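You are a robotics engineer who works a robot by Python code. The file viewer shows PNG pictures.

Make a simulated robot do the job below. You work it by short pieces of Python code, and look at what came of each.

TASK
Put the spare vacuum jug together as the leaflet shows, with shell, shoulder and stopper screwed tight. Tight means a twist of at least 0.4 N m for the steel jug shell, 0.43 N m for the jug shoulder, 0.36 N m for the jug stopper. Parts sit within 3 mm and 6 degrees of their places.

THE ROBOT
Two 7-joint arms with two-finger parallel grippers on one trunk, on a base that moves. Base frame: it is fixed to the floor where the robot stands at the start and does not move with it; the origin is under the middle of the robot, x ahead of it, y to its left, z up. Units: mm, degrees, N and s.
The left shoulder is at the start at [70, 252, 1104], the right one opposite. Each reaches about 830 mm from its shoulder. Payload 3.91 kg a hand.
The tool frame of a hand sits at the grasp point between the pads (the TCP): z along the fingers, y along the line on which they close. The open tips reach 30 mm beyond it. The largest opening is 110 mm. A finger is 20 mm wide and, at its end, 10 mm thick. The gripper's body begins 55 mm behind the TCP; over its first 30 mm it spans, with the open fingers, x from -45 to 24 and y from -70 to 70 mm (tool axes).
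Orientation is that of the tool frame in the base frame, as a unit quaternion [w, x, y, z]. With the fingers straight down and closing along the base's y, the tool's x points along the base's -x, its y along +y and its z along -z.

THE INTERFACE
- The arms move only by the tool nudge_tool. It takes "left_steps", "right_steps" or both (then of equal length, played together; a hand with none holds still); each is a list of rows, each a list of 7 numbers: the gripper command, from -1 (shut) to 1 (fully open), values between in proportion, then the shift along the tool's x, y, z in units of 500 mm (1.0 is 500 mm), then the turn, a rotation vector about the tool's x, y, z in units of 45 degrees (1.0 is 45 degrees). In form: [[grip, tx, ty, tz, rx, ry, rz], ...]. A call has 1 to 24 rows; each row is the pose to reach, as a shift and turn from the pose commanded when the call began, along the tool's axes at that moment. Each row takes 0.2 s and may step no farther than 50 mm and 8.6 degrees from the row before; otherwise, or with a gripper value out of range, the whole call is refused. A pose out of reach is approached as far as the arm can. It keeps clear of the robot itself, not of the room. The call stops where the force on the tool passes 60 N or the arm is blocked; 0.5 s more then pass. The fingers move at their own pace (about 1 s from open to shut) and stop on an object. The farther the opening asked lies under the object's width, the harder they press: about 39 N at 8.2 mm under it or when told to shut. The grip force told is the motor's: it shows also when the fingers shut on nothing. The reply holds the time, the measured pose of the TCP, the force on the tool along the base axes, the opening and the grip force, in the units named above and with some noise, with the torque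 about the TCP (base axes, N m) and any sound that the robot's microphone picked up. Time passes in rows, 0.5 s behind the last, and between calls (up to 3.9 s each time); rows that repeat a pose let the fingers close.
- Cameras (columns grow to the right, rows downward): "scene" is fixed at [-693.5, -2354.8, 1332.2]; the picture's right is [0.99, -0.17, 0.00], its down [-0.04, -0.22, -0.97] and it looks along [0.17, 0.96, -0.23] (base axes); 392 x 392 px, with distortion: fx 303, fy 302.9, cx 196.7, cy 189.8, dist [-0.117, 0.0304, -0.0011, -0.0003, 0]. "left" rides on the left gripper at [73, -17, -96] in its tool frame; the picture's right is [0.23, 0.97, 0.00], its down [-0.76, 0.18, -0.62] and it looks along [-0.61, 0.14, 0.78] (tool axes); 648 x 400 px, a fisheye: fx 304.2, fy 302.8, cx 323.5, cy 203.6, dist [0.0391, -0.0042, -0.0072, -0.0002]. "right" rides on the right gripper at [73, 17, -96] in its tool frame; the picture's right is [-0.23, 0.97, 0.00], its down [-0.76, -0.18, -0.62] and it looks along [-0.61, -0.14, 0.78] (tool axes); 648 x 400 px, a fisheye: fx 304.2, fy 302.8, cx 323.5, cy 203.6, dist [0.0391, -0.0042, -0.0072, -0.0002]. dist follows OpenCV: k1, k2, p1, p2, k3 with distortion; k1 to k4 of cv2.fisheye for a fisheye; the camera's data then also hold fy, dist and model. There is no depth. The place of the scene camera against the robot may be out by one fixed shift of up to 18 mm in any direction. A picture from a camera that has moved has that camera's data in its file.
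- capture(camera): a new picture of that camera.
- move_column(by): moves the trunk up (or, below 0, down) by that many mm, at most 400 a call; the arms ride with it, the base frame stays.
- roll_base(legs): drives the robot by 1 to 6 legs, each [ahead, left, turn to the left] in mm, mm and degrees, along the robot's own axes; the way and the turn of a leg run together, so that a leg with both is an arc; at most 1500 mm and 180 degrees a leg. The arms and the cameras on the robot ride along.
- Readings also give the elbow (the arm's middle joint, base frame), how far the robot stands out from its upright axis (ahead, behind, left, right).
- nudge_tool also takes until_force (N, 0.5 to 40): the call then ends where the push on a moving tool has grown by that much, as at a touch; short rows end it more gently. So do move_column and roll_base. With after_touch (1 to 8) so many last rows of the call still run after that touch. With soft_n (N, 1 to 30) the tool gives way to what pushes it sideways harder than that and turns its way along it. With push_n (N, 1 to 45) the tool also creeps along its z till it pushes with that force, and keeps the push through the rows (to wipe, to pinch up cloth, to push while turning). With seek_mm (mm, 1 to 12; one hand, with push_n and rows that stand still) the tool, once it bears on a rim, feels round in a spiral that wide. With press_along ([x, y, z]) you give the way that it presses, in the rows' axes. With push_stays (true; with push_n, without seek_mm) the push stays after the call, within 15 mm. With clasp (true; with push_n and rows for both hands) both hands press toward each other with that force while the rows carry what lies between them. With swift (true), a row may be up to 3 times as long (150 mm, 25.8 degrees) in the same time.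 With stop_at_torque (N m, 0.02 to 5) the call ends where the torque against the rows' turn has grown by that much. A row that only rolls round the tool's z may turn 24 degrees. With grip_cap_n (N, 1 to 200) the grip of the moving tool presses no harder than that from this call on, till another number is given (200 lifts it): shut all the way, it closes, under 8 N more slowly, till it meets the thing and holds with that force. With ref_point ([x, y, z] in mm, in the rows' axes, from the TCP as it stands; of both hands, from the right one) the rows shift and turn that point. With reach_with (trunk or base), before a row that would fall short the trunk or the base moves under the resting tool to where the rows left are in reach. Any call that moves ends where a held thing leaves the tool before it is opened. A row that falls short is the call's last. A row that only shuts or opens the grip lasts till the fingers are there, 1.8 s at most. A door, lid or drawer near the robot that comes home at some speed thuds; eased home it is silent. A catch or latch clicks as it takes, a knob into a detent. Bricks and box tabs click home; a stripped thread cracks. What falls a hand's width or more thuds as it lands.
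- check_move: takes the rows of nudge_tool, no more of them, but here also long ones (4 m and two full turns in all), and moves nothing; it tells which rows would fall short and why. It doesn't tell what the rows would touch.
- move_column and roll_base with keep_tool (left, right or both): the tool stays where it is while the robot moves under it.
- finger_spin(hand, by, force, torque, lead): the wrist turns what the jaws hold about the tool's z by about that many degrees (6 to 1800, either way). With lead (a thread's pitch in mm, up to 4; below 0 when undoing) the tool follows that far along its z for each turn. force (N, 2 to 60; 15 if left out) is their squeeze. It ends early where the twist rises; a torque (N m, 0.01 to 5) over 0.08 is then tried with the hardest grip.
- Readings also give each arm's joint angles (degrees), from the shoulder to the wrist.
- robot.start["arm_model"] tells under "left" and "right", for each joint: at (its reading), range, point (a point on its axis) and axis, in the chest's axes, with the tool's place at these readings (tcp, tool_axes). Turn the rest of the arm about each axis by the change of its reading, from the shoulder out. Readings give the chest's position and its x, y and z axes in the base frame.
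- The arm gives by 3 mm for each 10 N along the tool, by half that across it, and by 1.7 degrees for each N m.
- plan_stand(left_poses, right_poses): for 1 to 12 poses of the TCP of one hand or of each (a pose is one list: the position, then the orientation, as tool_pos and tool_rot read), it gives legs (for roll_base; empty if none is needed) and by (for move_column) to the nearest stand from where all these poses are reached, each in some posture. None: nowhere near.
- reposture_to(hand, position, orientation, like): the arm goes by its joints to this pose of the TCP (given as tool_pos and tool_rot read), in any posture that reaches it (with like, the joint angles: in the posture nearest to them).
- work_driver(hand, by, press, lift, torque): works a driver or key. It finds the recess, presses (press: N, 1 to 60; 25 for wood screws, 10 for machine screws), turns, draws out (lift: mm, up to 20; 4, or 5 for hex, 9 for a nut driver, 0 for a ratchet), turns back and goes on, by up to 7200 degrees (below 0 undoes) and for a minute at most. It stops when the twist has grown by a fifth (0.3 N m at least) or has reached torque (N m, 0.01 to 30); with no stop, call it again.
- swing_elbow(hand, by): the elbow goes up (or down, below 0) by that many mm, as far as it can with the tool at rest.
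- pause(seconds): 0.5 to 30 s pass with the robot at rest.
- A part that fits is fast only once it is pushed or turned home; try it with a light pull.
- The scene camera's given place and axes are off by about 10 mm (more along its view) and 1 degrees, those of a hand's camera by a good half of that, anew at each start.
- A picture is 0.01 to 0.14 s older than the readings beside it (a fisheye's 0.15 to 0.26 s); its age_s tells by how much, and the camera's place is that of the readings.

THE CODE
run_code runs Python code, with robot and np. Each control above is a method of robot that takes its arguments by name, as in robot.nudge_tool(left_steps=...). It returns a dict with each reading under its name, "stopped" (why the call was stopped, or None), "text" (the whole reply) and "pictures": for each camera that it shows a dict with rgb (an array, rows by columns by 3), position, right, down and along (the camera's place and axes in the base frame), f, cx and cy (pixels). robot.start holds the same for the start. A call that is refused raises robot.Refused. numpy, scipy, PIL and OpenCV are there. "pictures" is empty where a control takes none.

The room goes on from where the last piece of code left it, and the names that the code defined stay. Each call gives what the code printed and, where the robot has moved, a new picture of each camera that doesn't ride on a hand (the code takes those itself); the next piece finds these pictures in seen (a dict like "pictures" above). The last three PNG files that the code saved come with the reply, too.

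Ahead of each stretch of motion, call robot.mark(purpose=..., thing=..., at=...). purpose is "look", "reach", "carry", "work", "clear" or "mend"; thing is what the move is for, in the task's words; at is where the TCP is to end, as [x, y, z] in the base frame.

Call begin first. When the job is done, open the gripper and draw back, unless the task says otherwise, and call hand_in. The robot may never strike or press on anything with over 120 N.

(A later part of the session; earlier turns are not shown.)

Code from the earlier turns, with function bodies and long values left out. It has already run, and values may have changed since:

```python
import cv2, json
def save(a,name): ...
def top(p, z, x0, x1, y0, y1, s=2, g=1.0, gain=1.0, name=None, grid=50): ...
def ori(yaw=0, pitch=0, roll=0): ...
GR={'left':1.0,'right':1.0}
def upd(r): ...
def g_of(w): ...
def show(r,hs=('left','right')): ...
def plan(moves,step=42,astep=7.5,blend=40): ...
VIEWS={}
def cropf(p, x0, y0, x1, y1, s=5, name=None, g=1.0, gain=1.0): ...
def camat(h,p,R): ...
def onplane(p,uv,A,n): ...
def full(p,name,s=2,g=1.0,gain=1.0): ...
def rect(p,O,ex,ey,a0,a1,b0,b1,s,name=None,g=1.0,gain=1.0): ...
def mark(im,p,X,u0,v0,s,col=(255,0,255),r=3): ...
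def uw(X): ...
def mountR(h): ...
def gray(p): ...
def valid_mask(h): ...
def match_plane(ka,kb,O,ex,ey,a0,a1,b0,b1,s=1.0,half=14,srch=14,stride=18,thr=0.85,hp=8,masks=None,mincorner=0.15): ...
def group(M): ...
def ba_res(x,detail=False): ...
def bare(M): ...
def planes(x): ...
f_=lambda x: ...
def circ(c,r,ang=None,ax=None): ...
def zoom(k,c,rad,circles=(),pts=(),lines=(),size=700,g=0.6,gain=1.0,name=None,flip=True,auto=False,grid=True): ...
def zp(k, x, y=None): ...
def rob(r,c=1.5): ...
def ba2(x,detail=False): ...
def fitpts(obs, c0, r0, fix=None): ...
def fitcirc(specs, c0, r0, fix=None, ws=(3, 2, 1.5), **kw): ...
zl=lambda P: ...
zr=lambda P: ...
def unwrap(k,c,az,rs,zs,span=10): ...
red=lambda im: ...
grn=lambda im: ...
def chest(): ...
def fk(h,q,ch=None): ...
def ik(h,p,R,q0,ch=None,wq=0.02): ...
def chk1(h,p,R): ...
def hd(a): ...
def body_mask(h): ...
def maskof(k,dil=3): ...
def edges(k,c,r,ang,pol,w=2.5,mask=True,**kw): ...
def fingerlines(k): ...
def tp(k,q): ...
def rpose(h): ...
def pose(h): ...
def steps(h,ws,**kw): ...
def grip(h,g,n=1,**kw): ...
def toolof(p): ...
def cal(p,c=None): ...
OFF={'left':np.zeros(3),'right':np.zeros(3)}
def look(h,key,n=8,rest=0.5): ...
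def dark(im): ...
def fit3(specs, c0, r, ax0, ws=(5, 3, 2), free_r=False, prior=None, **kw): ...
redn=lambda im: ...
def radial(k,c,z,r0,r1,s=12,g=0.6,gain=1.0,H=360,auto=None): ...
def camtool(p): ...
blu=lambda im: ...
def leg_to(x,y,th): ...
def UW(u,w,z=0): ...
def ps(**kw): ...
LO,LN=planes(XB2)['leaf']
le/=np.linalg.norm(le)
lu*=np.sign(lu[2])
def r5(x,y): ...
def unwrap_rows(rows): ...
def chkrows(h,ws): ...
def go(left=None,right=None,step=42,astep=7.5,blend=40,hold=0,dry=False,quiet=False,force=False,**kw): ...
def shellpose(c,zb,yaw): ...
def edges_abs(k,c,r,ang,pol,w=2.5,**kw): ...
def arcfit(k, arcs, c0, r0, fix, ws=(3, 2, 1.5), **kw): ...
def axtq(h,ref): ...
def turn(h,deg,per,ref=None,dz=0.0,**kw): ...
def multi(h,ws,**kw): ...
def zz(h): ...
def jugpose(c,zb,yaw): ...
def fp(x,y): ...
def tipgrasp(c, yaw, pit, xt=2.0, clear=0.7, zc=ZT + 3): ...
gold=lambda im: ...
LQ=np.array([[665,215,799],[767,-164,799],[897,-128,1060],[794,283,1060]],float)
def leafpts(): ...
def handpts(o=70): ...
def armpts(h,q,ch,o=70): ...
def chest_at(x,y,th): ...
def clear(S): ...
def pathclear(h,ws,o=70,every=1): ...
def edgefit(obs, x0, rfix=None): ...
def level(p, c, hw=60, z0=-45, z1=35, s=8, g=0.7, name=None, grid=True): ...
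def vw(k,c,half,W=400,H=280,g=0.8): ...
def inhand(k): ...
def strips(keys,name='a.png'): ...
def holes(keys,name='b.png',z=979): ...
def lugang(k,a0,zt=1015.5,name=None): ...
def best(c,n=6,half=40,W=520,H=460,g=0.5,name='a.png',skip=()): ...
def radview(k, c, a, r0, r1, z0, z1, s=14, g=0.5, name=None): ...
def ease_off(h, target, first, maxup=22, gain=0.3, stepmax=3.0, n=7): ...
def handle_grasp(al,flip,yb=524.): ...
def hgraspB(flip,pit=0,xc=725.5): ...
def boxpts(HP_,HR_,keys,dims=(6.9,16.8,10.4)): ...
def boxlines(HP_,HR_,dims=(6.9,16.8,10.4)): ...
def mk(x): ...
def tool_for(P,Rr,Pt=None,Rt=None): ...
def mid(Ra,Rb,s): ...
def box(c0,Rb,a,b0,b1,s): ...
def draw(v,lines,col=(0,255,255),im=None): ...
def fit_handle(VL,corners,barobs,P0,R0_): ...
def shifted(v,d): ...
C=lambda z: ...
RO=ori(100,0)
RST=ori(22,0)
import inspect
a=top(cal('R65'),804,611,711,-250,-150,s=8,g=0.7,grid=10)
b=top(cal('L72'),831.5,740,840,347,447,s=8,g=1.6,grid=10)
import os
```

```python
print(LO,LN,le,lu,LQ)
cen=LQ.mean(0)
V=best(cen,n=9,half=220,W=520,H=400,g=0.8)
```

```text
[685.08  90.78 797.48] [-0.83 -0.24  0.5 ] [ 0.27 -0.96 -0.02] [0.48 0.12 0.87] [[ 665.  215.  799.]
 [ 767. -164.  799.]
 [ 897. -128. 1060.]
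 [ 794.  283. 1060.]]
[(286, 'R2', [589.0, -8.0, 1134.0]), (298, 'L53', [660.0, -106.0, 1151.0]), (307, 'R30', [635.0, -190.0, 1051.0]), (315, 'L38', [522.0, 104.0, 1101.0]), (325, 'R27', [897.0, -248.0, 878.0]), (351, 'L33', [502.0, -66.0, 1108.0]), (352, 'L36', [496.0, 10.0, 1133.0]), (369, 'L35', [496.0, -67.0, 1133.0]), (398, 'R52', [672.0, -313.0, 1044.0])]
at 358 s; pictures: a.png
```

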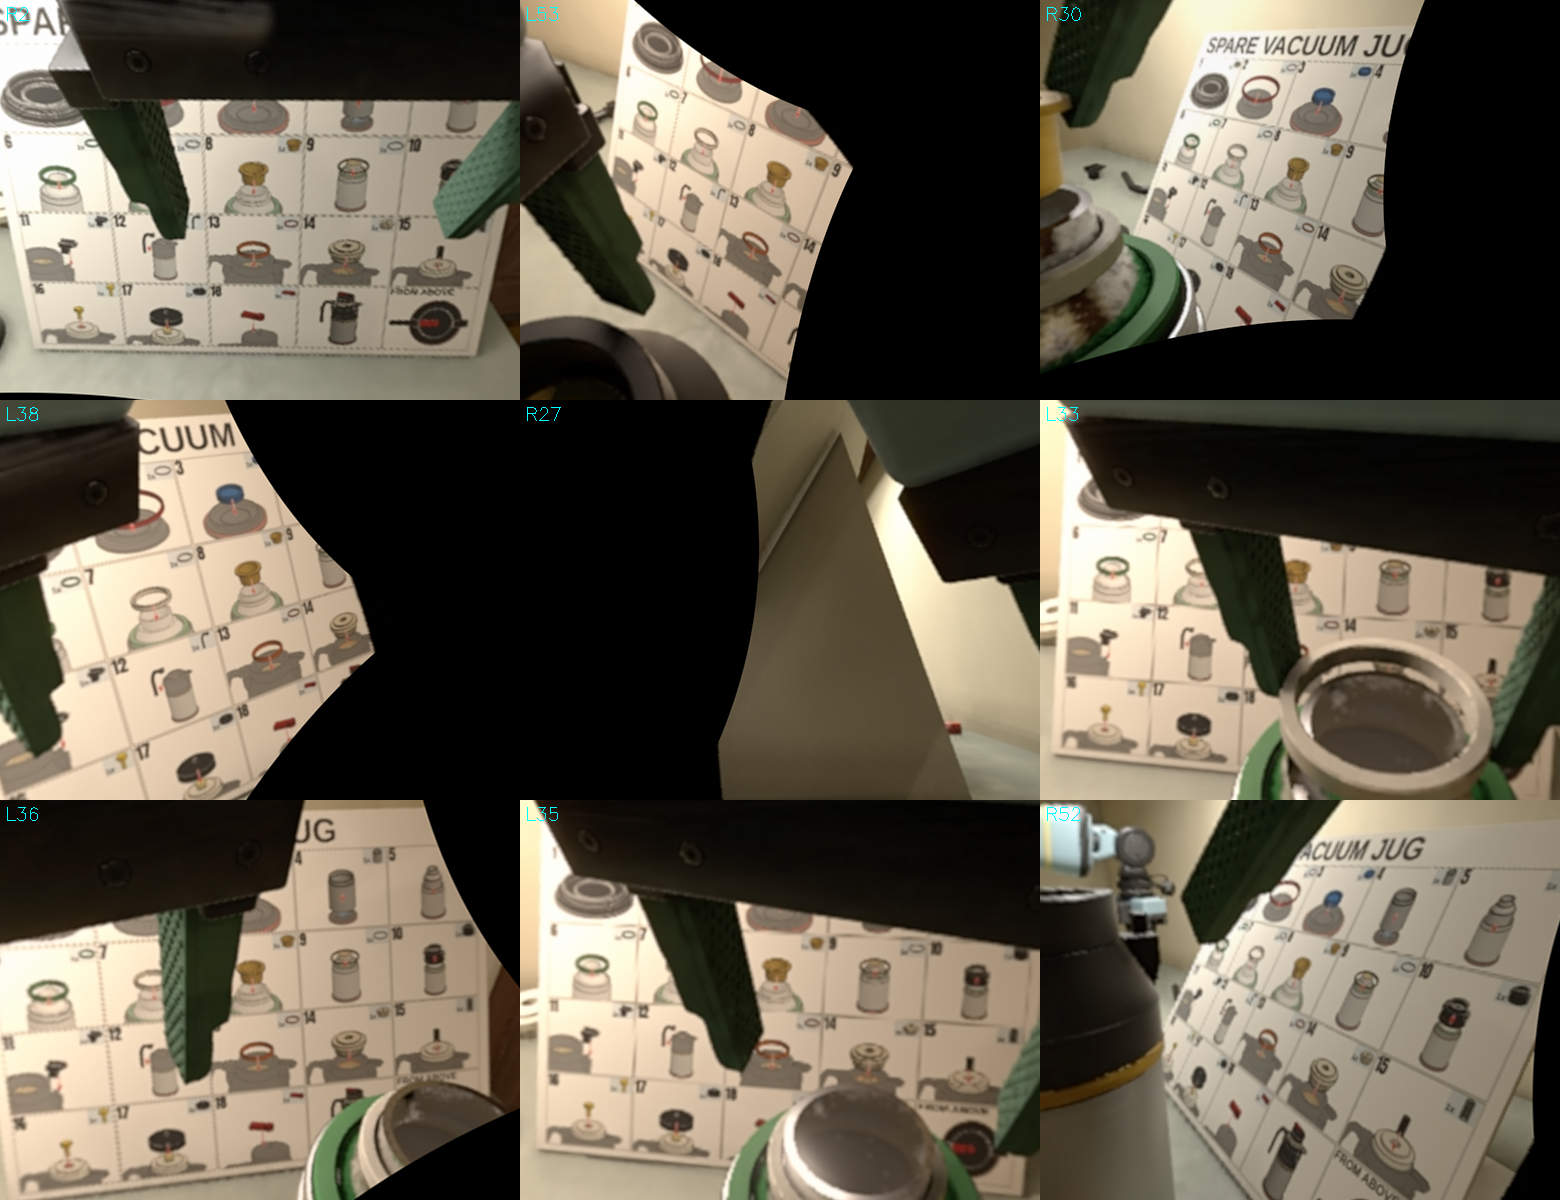

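```python
robot.mark(purpose='reach',thing='orange seal ring and jug stopper',at=[661,-197,830.5])
r=go(right=[(np.array([661.0,-197.0,830.6]),RO,g_of(78))],left=[(np.array([790.9,397.4,851.5]),RST,g_of(90))],step=14,hold=1)
look('right','R66'); look('left','L73',rest=0)
full(cal('R66'),'a.png',g=0.7); full(cal('L73'),'b.png',g=0.9)
print(rpose('left')[0],rpose('right')[0])
x=fitcirc([('L73',(0,360),1)],(790.7,397.5,831.5),8.5,fix={'z':831.5})
x=fitcirc([('L73',(90,270),-1)],(790.7,397.5,831.5),28.5,fix={'z':831.5})
a=top(cal('R66'),805,611,711,-250,-150,s=8,g=0.7,grid=10); save(a,'c.png')
```

```text
t 359.4 stopped: None
  left [790.0, 398.0, 849.8] z [-0.002, -0.0, -1.0] yaw 22.3 F [0.4, 0.2, -0.2] T [-0.01, 0.02, -0.01] open 89.6 gf 0.1 
     q [122.8, 32.7, -120.7, 42.3, 114.0, -73.8, 26.4] elb [489.2, 388.8, 1116.1]
  right [660.1, -196.5, 830.6] z [0.0, -0.003, -1.0] yaw 100.0 F [-0.3, -1.0, 0.3] T [-0.02, 0.02, -0.03] open 78.5 gf 0.1 
     q [118.4, 36.5, -104.7, 97.5, 87.4, -75.2, -37.5] elb [495.9, -445.0, 1099.6]
  >> left joints allow a turn about the tool's z of: [200.0, -150.0]
  >> right joints allow a turn about the tool's z of: [210.0, -130.0]
  >> stops so far: 2
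[789.9 398.  849.9] [ 660.  -196.4  830.7]
circle [790.05 397.79 831.5    9.12] res 0.26 n [92]
circle [788.95 397.61 831.5   28.18] res 0.09 n [55]
at 360 s; pictures: scene, a.png, b.png, c.png
```

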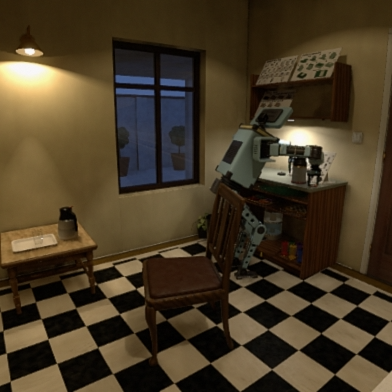

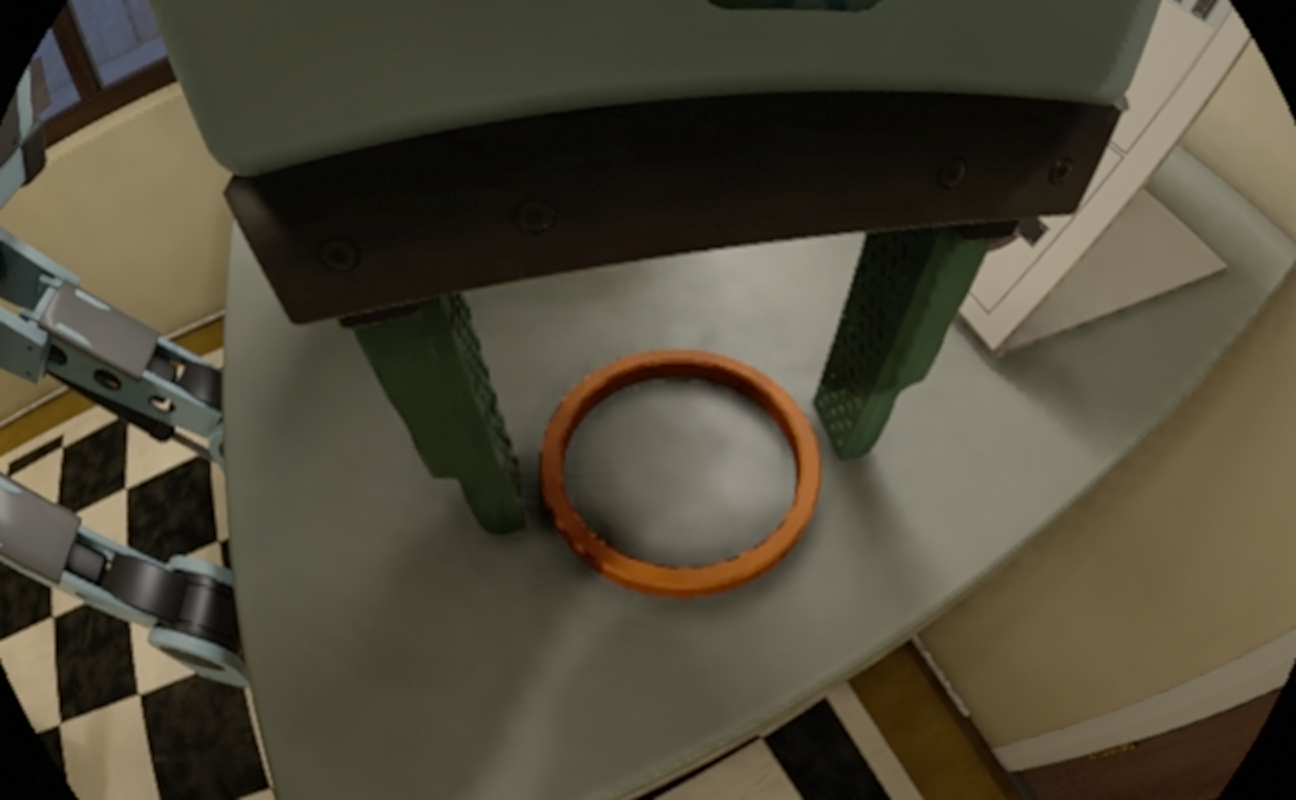

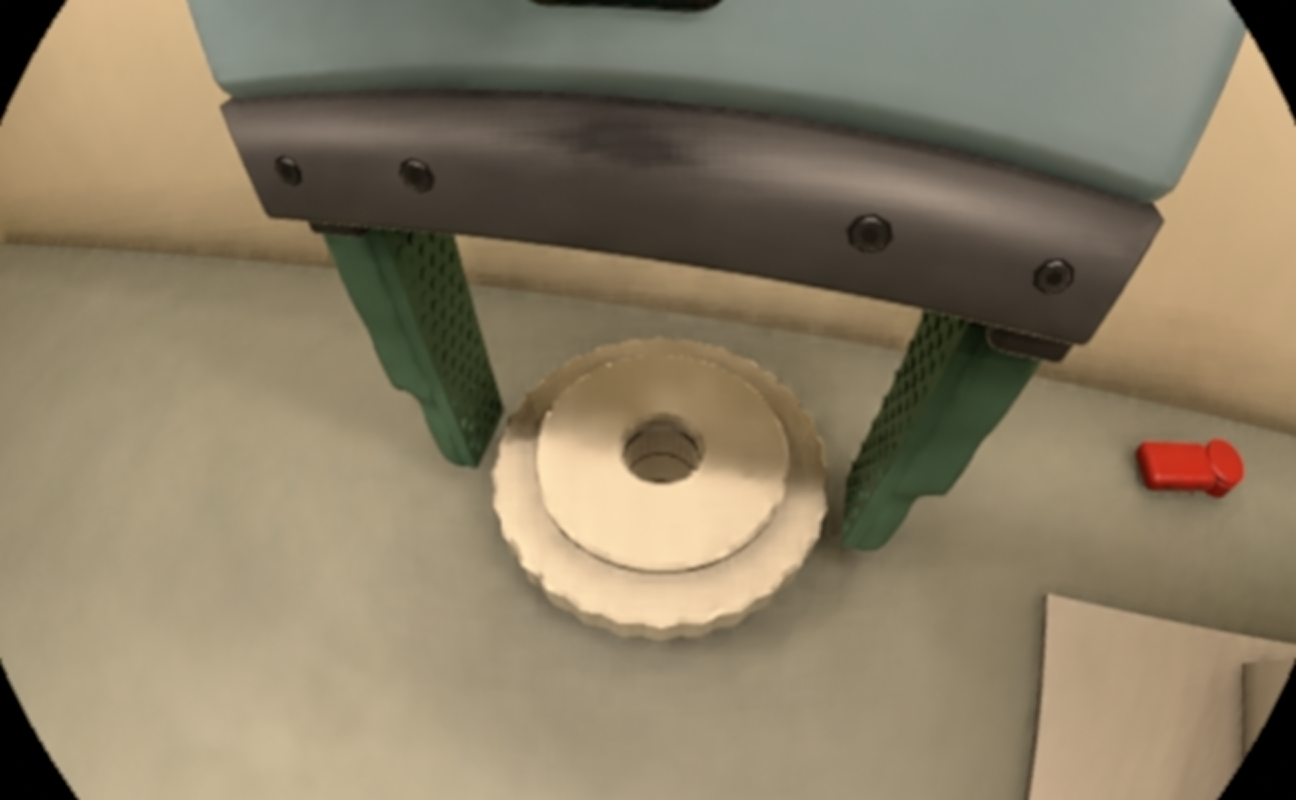

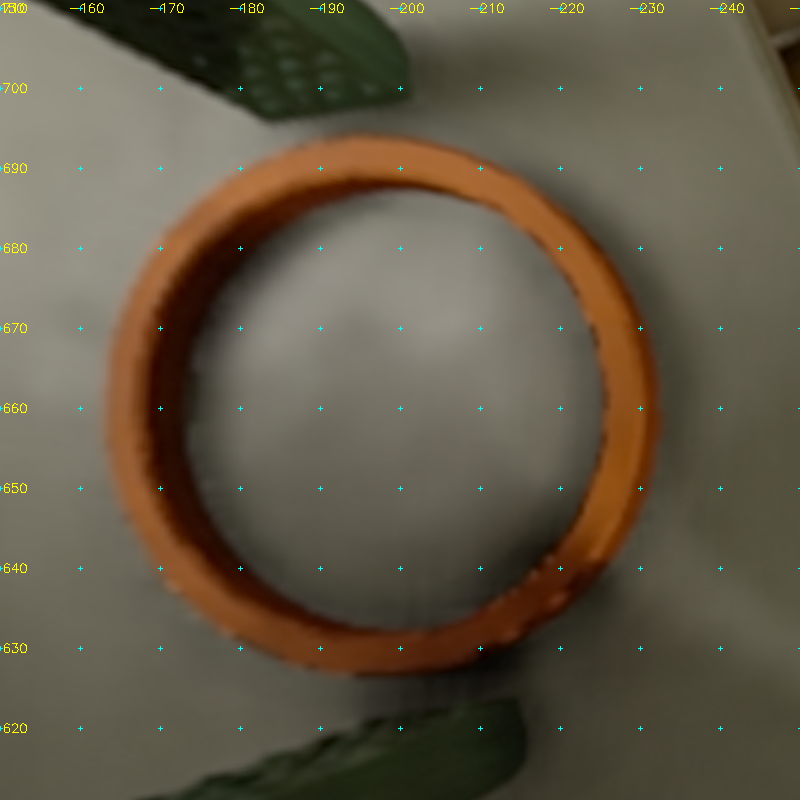

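```python
L=[[g_of(86),0.5/500,0,-1.8/500,0,0,0]]+[[-1,0.5/500,0,-1.8/500,0,0,0]]*4
R_=[[g_of(74),0.5/500,0,0.3/500,0,0,0]]+[[-1,0.5/500,0,0.3/500,0,0,0]]*4
r=upd(robot.nudge_tool(left_steps=L,right_steps=R_)); GR['left']=-1; GR['right']=-1; show(r)
look('right','R67',rest=0); look('left','L74',rest=0)
full(cal('R67'),'a.png',g=0.7); full(cal('L74'),'b.png',g=0.9)
```

```text
t 361.6 stopped: None
  left [789.0, 396.5, 852.2] z [-0.002, -0.0, -1.0] yaw 22.4 F [0.3, -0.2, -0.7] T [0.0, 0.01, -0.05] open 77.5 gf 39.2 
     q [123.1, 33.0, -120.6, 43.0, 113.7, -73.9, 27.0] elb [490.0, 393.0, 1118.3]
  right [659.5, -198.0, 830.0] z [0.002, -0.001, -1.0] yaw 100.0 F [-0.3, -0.5, 0.7] T [-0.02, 0.02, -0.01] open 66.5 gf 22.8 
     q [118.4, 36.6, -104.7, 97.6, 87.3, -75.2, -37.5] elb [495.7, -446.1, 1101.9]
  >> left joints allow a turn about the tool's z of: [200.0, -150.0]
  >> right joints allow a turn about the tool's z of: [210.0, -130.0]
  >> stops so far: 2
at 362 s; pictures: scene, a.png, b.png
```

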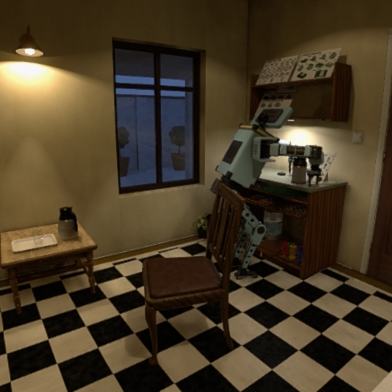

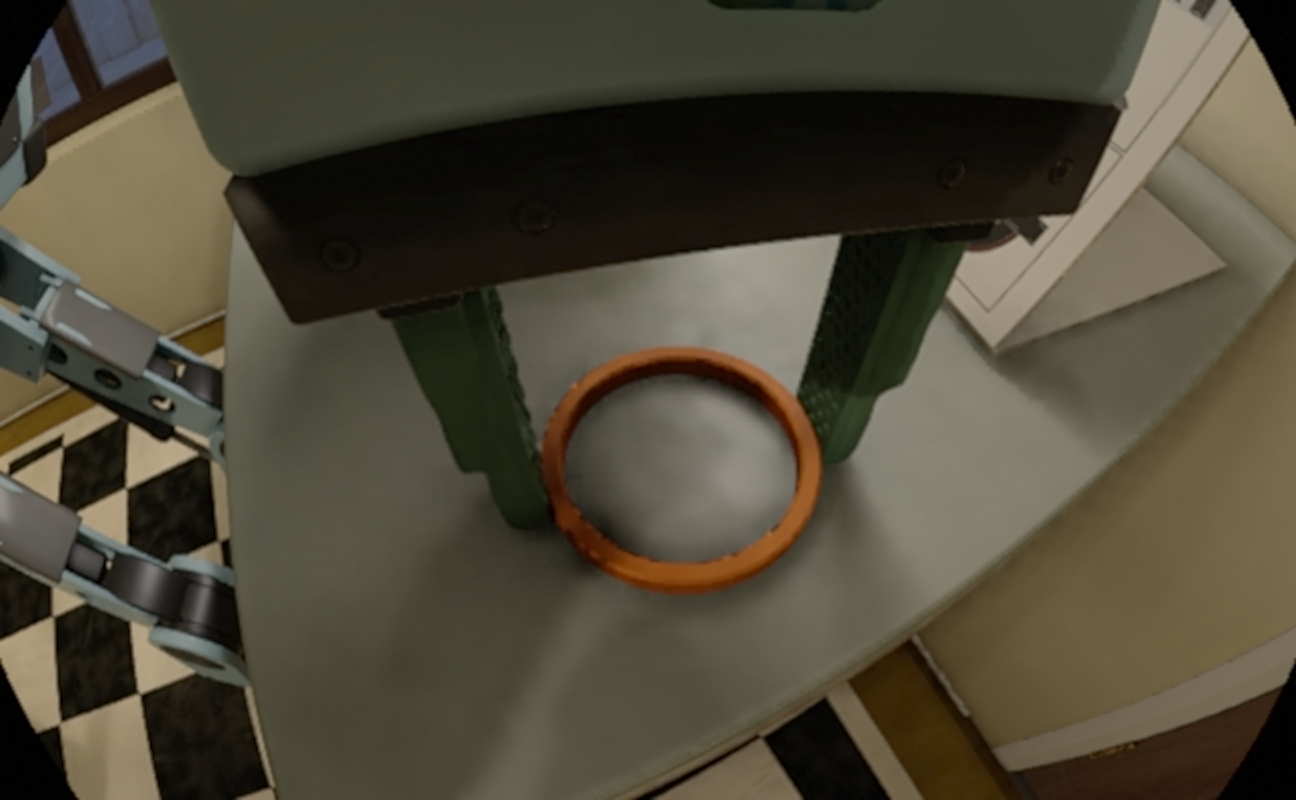

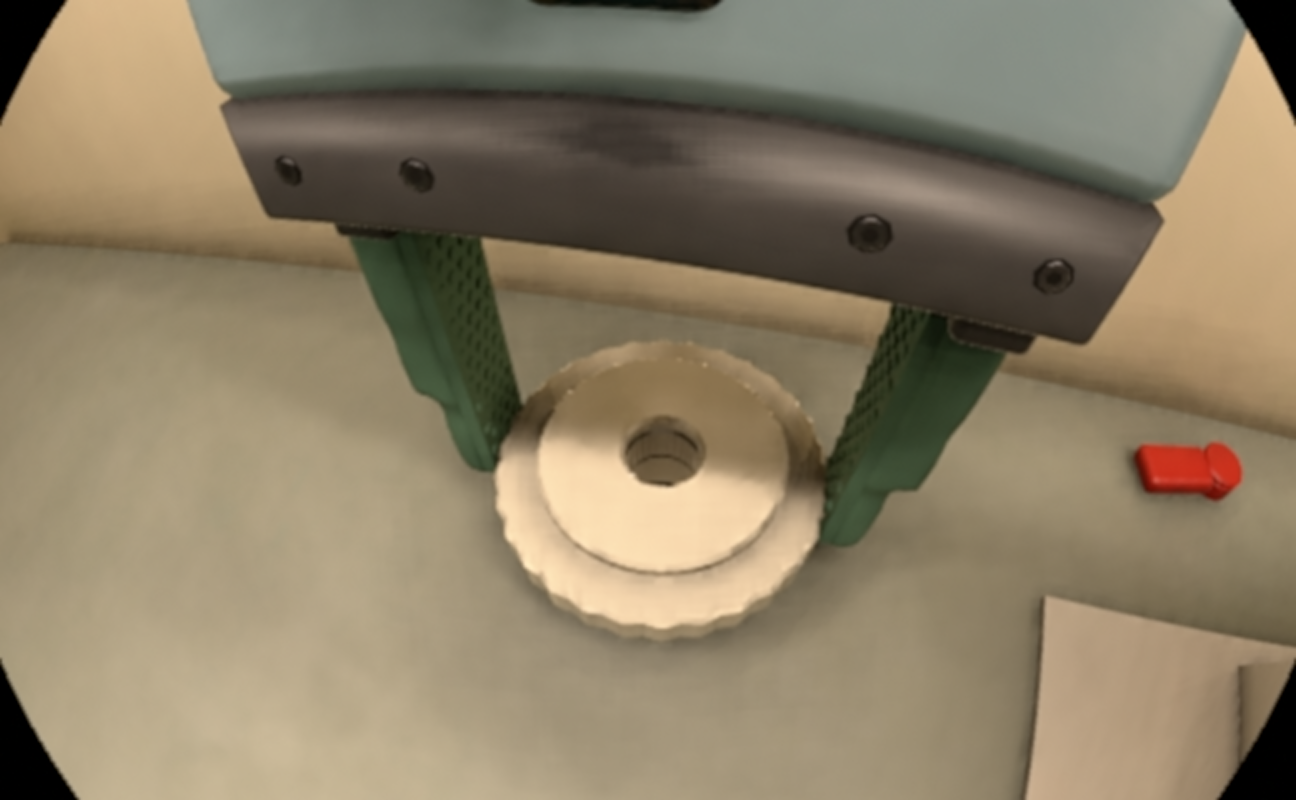

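```python
x=fitcirc([('L74',(90,270),-1)],(789,397,831.5),28.3,fix={'z':831.5})
t,R=toolof(VIEWS['L74']); STIN=R.T@(x[:3]-t); print('stopper boss top in tool',STIN)
x2=fitcirc([('L74',(0,360),1)],(789,397,831.5),8.6,fix={'z':831.5}); print(R.T@(x2[:3]-t))
a=top(cal('R67'),805,611,711,-250,-150,s=8,g=0.7,grid=10); save(a,'c.png'); print(toolof(VIEWS['R67'])[0])
J=np.array([605.8,-52.0])
wr=[(np.array([660,-198,900.]),RO,-1),(np.array([655,-190,1050.]),ori(92,0),-1),(np.array([625,-110,1085.]),ori(68,0),-1),(np.array([605.8,-52,1070.]),ori(60,0),-1)]
pathclear('right',wr,every=1)
wl=[(np.array([785,400,905.]),RST,-1),(np.array([660,400,1020.]),ori(40,0),-1),(np.array([600,200,1090.]),ori(70,0),-1),(np.array([605.8,-52,1085.]),ori(76,0),-1)]
pathclear('left',wl,every=1)
```

```text
circle [789.11 396.42 831.5   28.54] res 0.09 n [51]
stopper boss top in tool [-0.11 -0.14 20.7 ]
circle [788.61 396.48 831.5    8.27] res 0.26 n [98]
[ 0.32  0.11 20.7 ]
[ 659.5 -198.   830. ]
[ 660. -198.  850.] [ 87. 360.  21.  47.] [ 120.   37. -104.   99.   89.  -77.  -37.] 0.0
[ 660. -198.  889.] [104. 360.  60.  46.] [ 124.   38. -102.  100.   92.  -81.  -38.] 0.0
[ 659. -196.  929.] [122. 360. 100.  44.] [ 127.   38. -100.  100.   96.  -84.  -36.] 0.0
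[ 658. -194.  968.] [140. 359. 139.  50.] [131.  38. -98. 100.  99. -88. -34.] 0.0
[ 656. -192. 1007.] [158. 359. 178.  75.] [135.  37. -96.  99. 103. -91. -32.] 0.0
[ 652. -182. 1044.] [175. 359. 215.  68.] [138.  36. -94.  97. 106. -95. -29.] 0.0
[ 646. -166. 1060.] [183. 359. 231.  58.] [140.  33. -94.  97. 108. -95. -20.] 0.0
[ 637. -143. 1070.] [189. 359. 241.  49.] [141.  30. -94.  96. 110. -95. -11.] 0.0
[ 629. -120. 1078.] [195. 361. 249.  48.] [143.  27. -94.  96. 112. -95.  -1.] 0.0
[ 618.  -90. 1079.] [199. 363. 250.  49.] [143.  23. -94.  95. 113. -93.   8.] 0.0
[ 610.  -64. 1073.] [198. 364. 244.  43.] [143.  20. -95.  95. 113. -92.  14.] 0.0
[ 606.  -52. 1070.] [198. 365. 241.  40.] [143.  18. -95.  95. 113. -91.  17.] 0.0
[787. 398. 873.] [ 60.  79.  44. 330.] [ 126.   34. -121.   46.  113.  -75.   28.] 0.0
[774. 400. 911.] [ 63.  91.  82. 328.] [ 132.   38. -121.   53.  112.  -78.   32.] 0.0
[746. 400. 941.] [ 58. 113. 112. 320.] [ 138.   44. -123.   65.  111.  -79.   42.] 0.0
[716. 400. 969.] [ 69. 138. 140. 316.] [ 144.   49. -124.   75.  109.  -81.   50.] 0.0
[685. 400. 997.] [ 88. 163. 168. 316.] [ 150.   54. -124.   83.  109.  -84.   58.] 0.0
[ 658.  384. 1023.] [ 98. 190. 194. 304.] [ 155.   56. -124.   90.  109.  -87.   68.] 0.0
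[ 644.  348. 1038.] [ 94. 210. 209. 274.] [ 158.   55. -124.   96.  111.  -88.   80.] 0.0
[ 633.  311. 1051.] [ 98. 229. 222. 247.] [ 160.   53. -123.  100.  113.  -87.   92.] 0.0
[ 622.  273. 1064.] [113. 249. 235. 223.] [ 161.   49. -122.  103.  116.  -87.  103.] 0.0
[ 611.  236. 1077.] [135. 269. 248. 205.] [ 163.   45. -121.  105.  119.  -86.  113.] 0.0
[ 603.  197. 1087.] [154. 288. 258. 188.] [ 164.   40. -120.  105.  122.  -84.  123.] 0.0
[ 601.  156. 1089.] [165. 302. 260. 151.] [ 163.   35. -118.  104.  124.  -83.  128.] 0.0
[ 602.  114. 1088.] [172. 314. 259. 114.] [ 162.   29. -117.  102.  126.  -81.  132.] 0.0
[ 603.   73. 1087.] [180. 326. 258.  81.] [ 161.   22. -115.   99.  128.  -80.  136.] 0.0
[ 604.   32. 1087.] [187. 337. 258.  59.] [ 160.   16. -114.   95.  129.  -79.  139.] 0.0
[ 605.   -9. 1086.] [195. 349. 257.  56.] [ 159.   10. -113.   89.  131.  -79.  141.] 0.0
[ 605.  -38. 1085.] [201. 357. 256.  55.] [ 158.    5. -112.   85.  132.  -79.  143.] 0.0
[ 606.  -52. 1085.] [203. 361. 256.  55.] [ 158.    3. -112.   83.  132.  -79.  143.] 0.0
at 362 s; pictures: c.png
```

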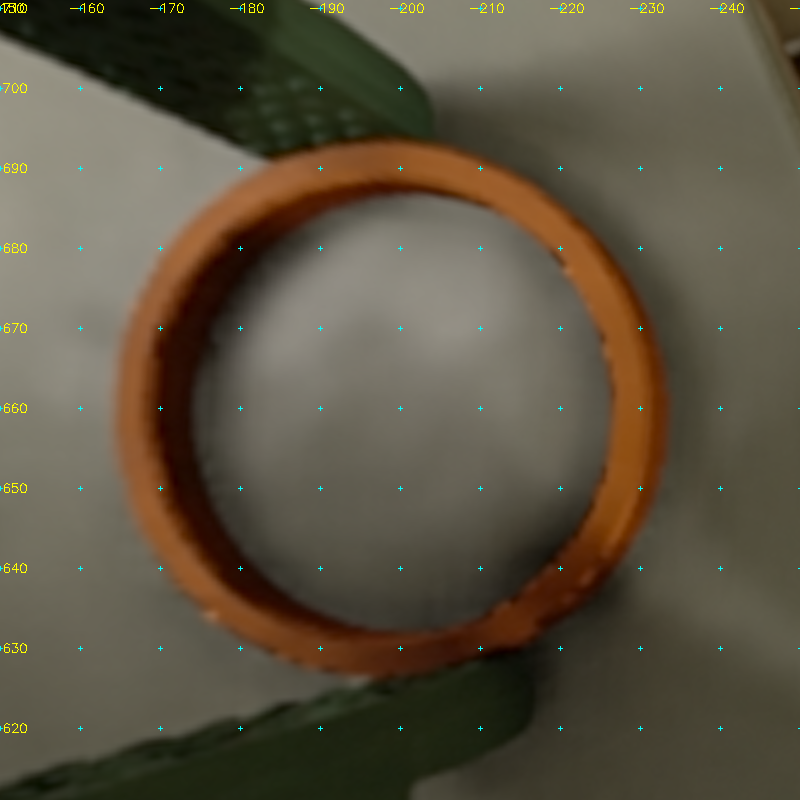

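```python
robot.mark(purpose='carry',thing='orange seal ring (stopper follows in the left hand)',at=[605.8,-52,1066])
RJ6=ori(60,0)
wr=[(np.array([660,-198,900.]),RO,-1),(np.array([655,-190,1060.]),ori(92,0),-1),(np.array([625,-110,1086.]),ori(68,0),-1),(np.array([605.8,-52,1067.]),RJ6,-1)]
wl=[(np.array([785,400,905.]),RST,-1),(np.array([660,400,1020.]),ori(45,0),-1),(np.array([600,220,1090.]),ori(78,0),-1)]
r=go(left=wl,right=wr,step=32)
look('right','R68'); look('left','L75',rest=0)
full(cal('R68'),'a.png',g=0.6); full(cal('L75'),'b.png',g=0.9)
t,R=toolof(VIEWS['R68']); print(t)
a=top(cal('R68'),1026.5,556,656,-102,-2,s=8,g=0.45,grid=10); b=top(cal('R68'),t[2]-25,556,656,-102,-2,s=8,g=0.6,grid=10); save(np.hstack([a,b]),'c.png')
```

```text
t 365.0 stopped: None
  left [598.0, 220.0, 1089.6] z [0.001, -0.002, -1.0] yaw 77.7 F [-0.1, -0.6, -0.5] T [-0.02, 0.01, 0.0] open 77.5 gf 38.6 
     q [153.7, 47.3, -105.2, 106.1, 115.1, -94.1, 133.4] elb [402.6, 456.0, 1245.0]
  right [604.6, -49.6, 1066.0] z [0.004, -0.002, -1.0] yaw 60.3 F [0.0, 0.1, 0.1] T [-0.03, -0.01, -0.01] open 66.5 gf 22.1 
     q [143.1, 17.6, -95.2, 94.5, 112.9, -90.7, 16.7] elb [512.2, -343.5, 1239.6]
  >> left joints allow a turn about the tool's z of: [310.0, -40.0]
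  >> right joints allow a turn about the tool's z of: [170.0, -190.0]
  >> stops so far: 2
[ 604.8  -49.9 1065.9]
at 366 s; pictures: scene, a.png, b.png, c.png
```

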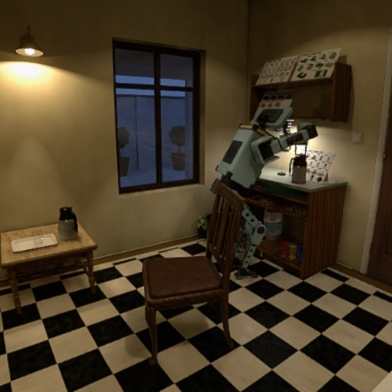

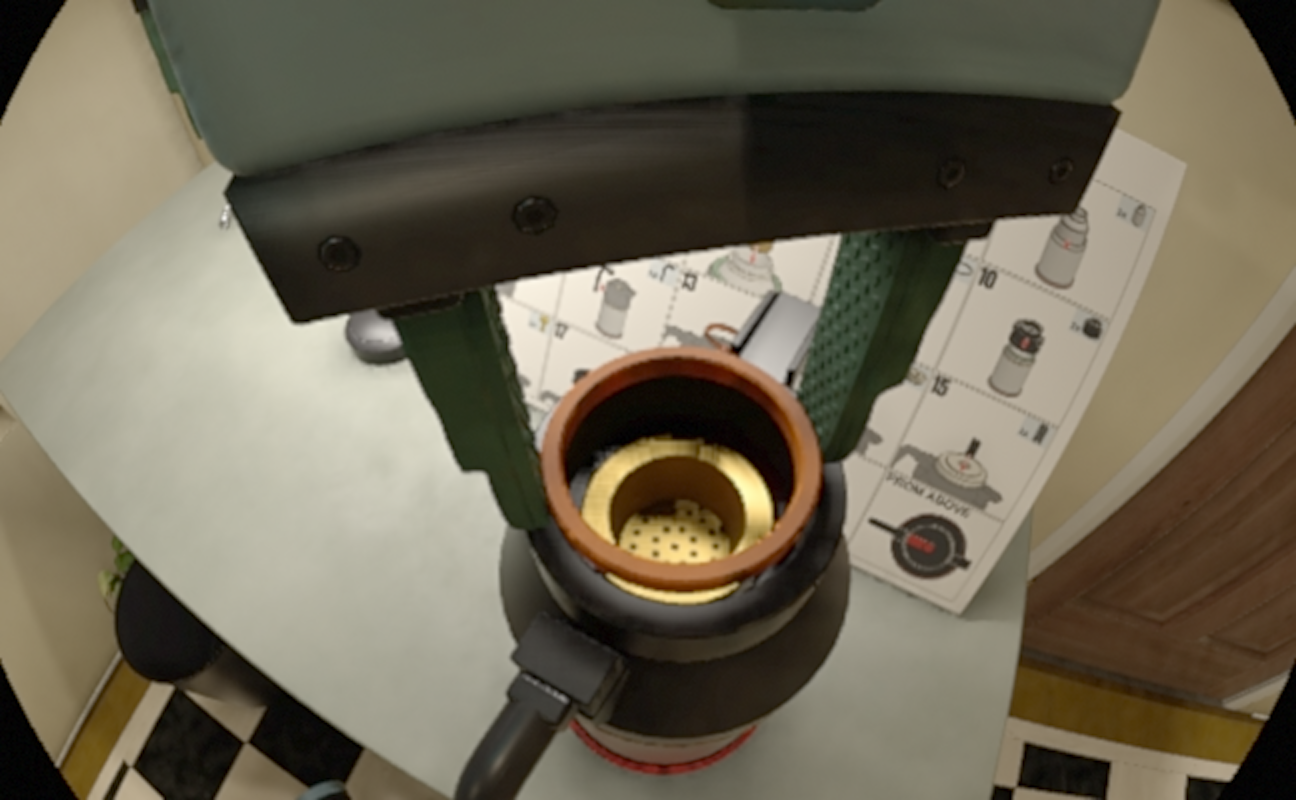

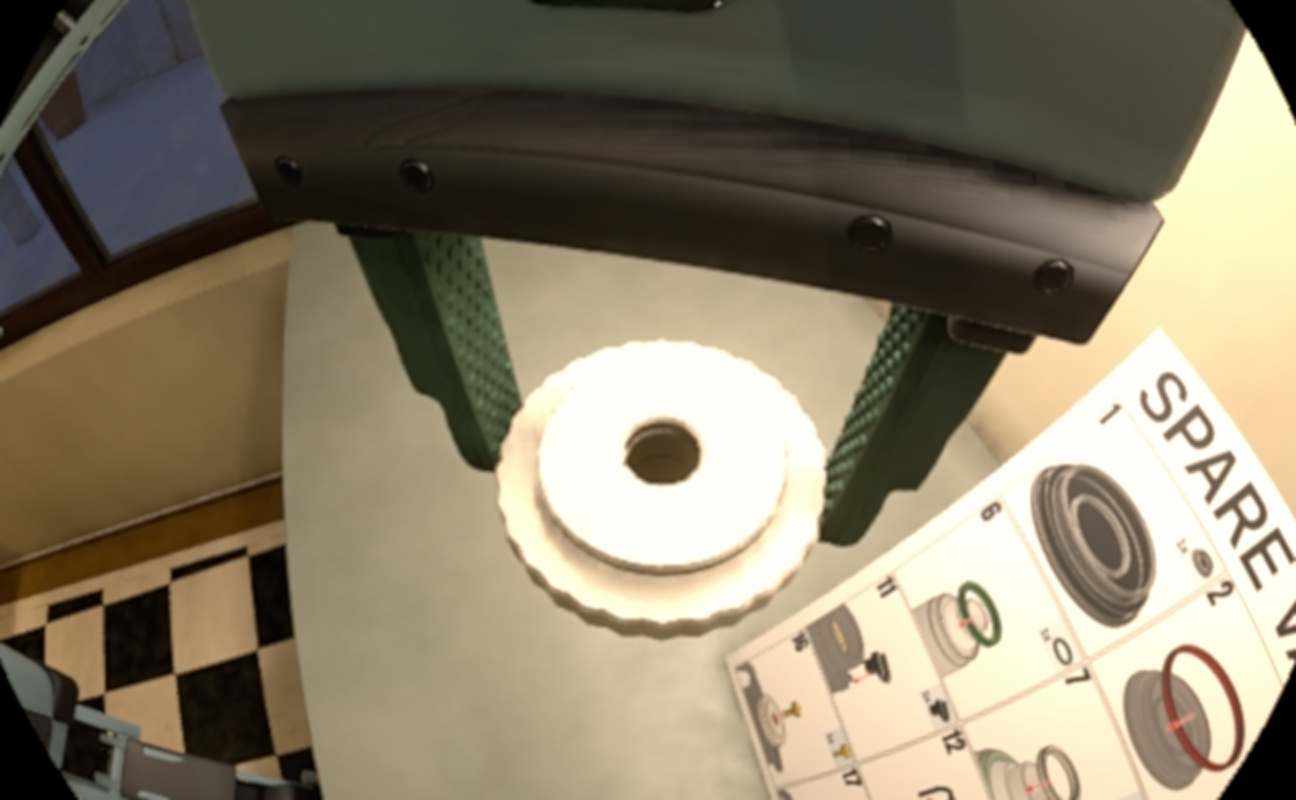

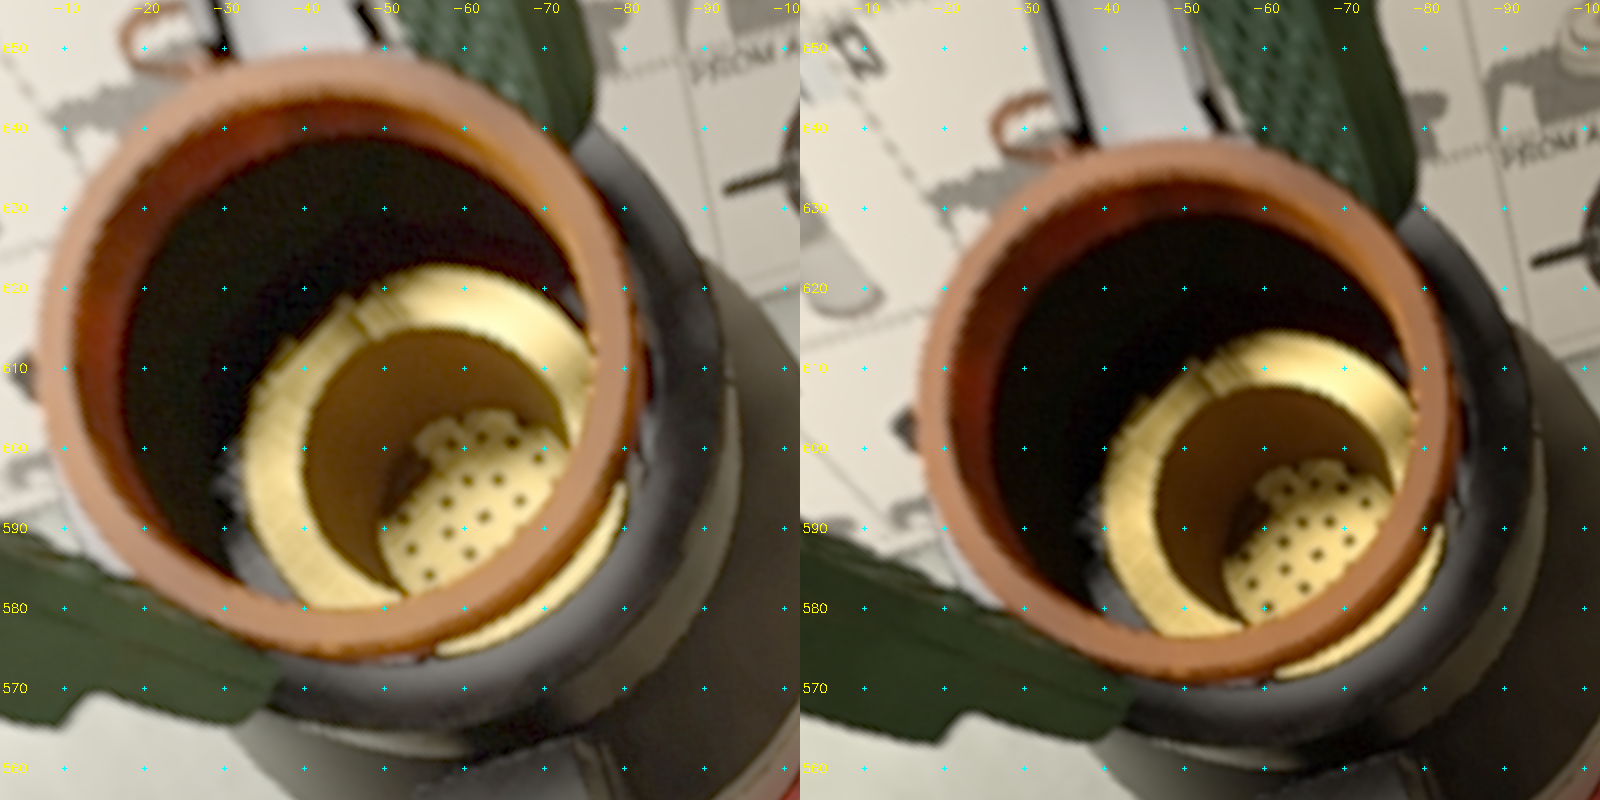

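```python
p=cal('R68')
a=top(p,1003,566,646,-92,-12,s=10,g=0.8,grid=10)
b=top(p,1026.5,550,630,-105,-25,s=10,g=0.35,grid=10)
x1=fitcirc([('R68',(-100,100),1)],(606,-52,1003),21.5,fix={'z':1003})
x2=fitcirc([('R68',(-80,80),-1)],(606,-52,1003),29.5,fix={'z':1003})
x3=fitcirc([('R68',(165,215),-1)],(606,-52,1026.5),34.5,fix={'z':1026.5,'r':34.5},ws=(2,1.5))
def circ(im,c,r,x1_,y1_,s,col=(0,255,0)):
    for t_ in np.arange(0,360,4):
        q=np.array(c[:2])+r*hd(t_)[:2]; cv2.circle(im,(int((y1_-q[1])*s),int((x1_-q[0])*s)),1,col,-1)
circ(a,x1,x1[3],646,-12,10); circ(a,x2,x2[3],646,-12,10)
circ(b,x1,43.6,630,-25,10); circ(b,x1,34.5,630,-25,10)
save(np.hstack([a,b]),'a.png')
```

```text
circle [ 607.31  -48.72 1003.     20.17] res 0.07 n [67]
circle [ 604.57  -50.85 1003.     29.37] res 0.5 n [40]
circle [ 605.44  -52.35 1026.5    34.5 ] res 0.25 n [11]
at 366 s; pictures: a.png
```

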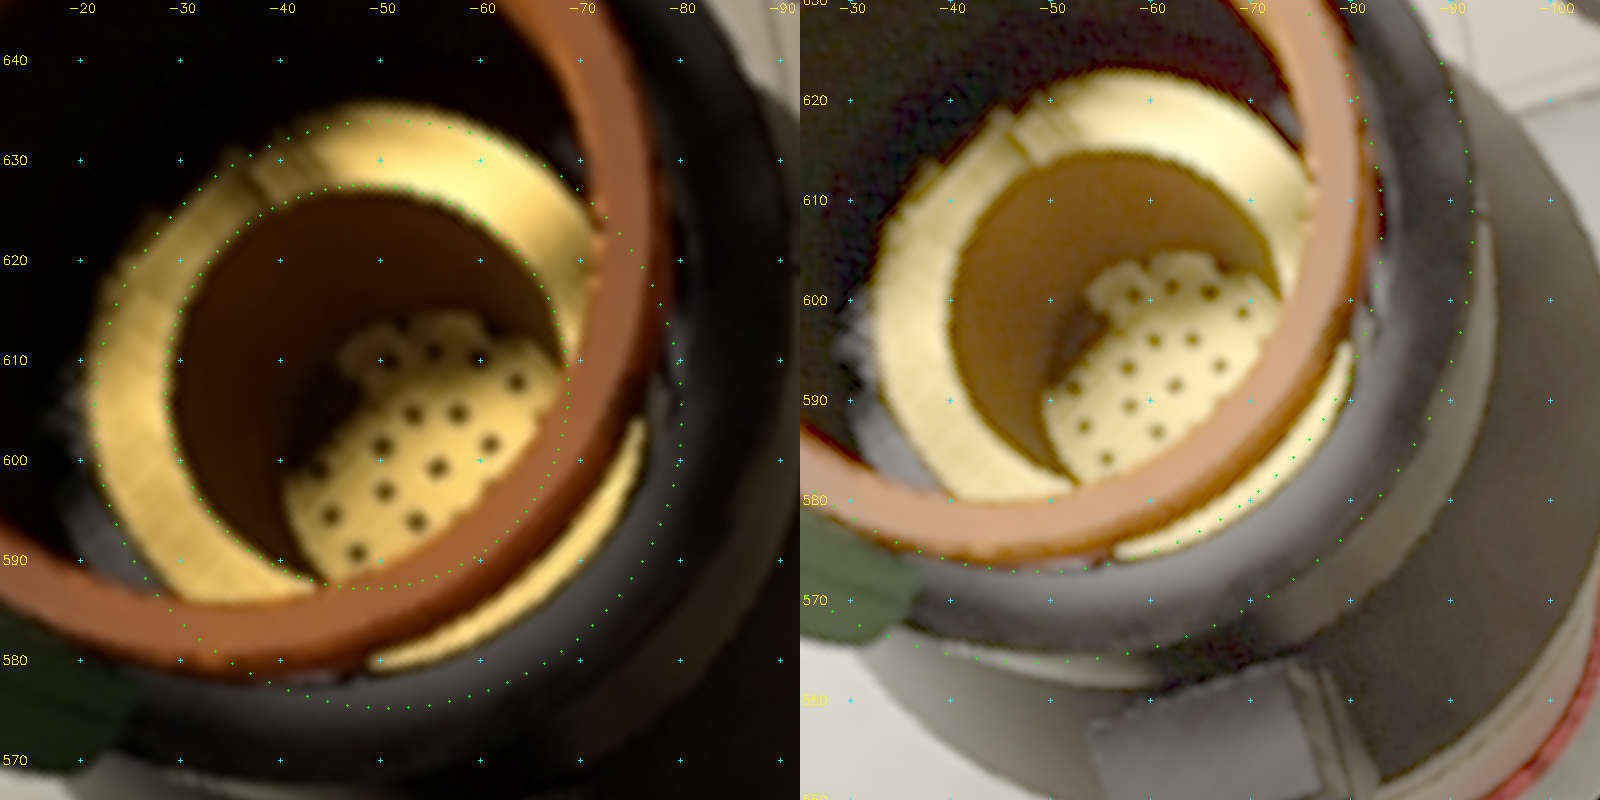

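```python
robot.mark(purpose='carry',thing='orange seal ring',at=[607.2,-48.7,1057.5])
t,R=rpose('right')
r=steps('right',[(t+np.array([2.4,1.2,-3.0]),RJ6),(t+np.array([2.4,1.2,-6.0]),RJ6),(t+np.array([2.4,1.2,-8.5]),RJ6)],until_force=2.5)
look('right','R69'); p=cal('R69'); t,R=toolof(VIEWS['R69']); print(t)
x1=fitcirc([('R69',(-100,100),1)],(607,-49,1004.5),20.2,fix={'z':1004.5})
a=top(p,1028,556,656,-100,0,s=8,g=0.4,grid=10); circ(a,x1,43.6,656,0,8); circ(a,x1,34.5,656,0,8)
b=top(p,t[2]-25,556,656,-100,0,s=8,g=0.6,grid=10); circ(b,x1,33.7,656,0,8); circ(b,x1,28.5,656,0,8)
save(np.hstack([a,b]),'c.png')
```

```text
t 366.4 stopped: None
  right [608.4, -49.2, 1058.2] z [0.004, -0.002, -1.0] yaw 60.0 F [-0.5, 1.3, -0.5] T [0.01, 0.01, -0.01] open 66.5 gf 21.8 
     q [142.3, 17.3, -95.6, 94.2, 112.1, -90.2, 16.9] elb [509.6, -338.5, 1237.1]
  >> right joints allow a turn about the tool's z of: [170.0, -190.0]
  >> stops so far: 2
[ 608.4  -49.3 1058.2]
Traceback (most recent call last):
  File "code220", line 5, in <module>
    x1=fitcirc([('R69',(-100,100),1)],(607,-49,1004.5),20.2,fix={'z':1004.5})
  File "code20", line 61, in fitcirc
    E=edges(p,x[:3],x[3],az+np.arange(a0,a1,3.),pol,w,**kw)
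  File "code25", line 23, in edges
    return _edges(p,c,r,ang,pol,w,mask=mask,**kw)
  File "code20", line 41, in edges
    uv=proj(p,circ(c,r,ang,ax)); tg=proj(p,circ(c,r,ang+0.5,ax))-uv; out=proj(p,circ(c,r+0.5,ang,ax))-uv
              ~~~~^^^^^^^^^^^^
TypeError: circ() missing 2 required positional arguments: 'y1_' and 's'
at 367 s; pictures: scene
```

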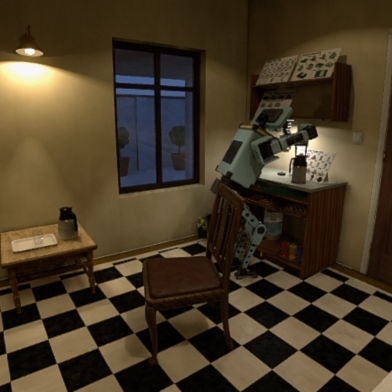

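```python
import linecache,re
dcirc=circ
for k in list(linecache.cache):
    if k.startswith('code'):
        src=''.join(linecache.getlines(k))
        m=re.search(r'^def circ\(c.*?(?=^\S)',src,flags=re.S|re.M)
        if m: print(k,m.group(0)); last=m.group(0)
exec(last)
x1=fitcirc([('R69',(-100,100),1)],(607,-49,1004.5),20.2,fix={'z':1004.5})
a=top(p,1028,556,656,-100,0,s=8,g=0.4,grid=10); dcirc(a,x1,43.6,656,0,8); dcirc(a,x1,34.5,656,0,8)
b=top(p,t[2]-25,556,656,-100,0,s=8,g=0.6,grid=10); dcirc(b,x1,33.7,656,0,8); dcirc(b,x1,28.5,656,0,8)
save(np.hstack([a,b]),'c.png')
```

```text
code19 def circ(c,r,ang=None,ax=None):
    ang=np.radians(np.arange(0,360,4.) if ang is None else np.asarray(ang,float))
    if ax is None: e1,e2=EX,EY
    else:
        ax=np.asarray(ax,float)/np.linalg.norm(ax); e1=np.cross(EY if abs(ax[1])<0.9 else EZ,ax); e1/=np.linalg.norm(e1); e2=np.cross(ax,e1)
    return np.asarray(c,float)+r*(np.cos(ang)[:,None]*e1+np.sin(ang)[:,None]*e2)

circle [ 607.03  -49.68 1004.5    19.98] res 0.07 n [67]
at 367 s; pictures: c.png
```

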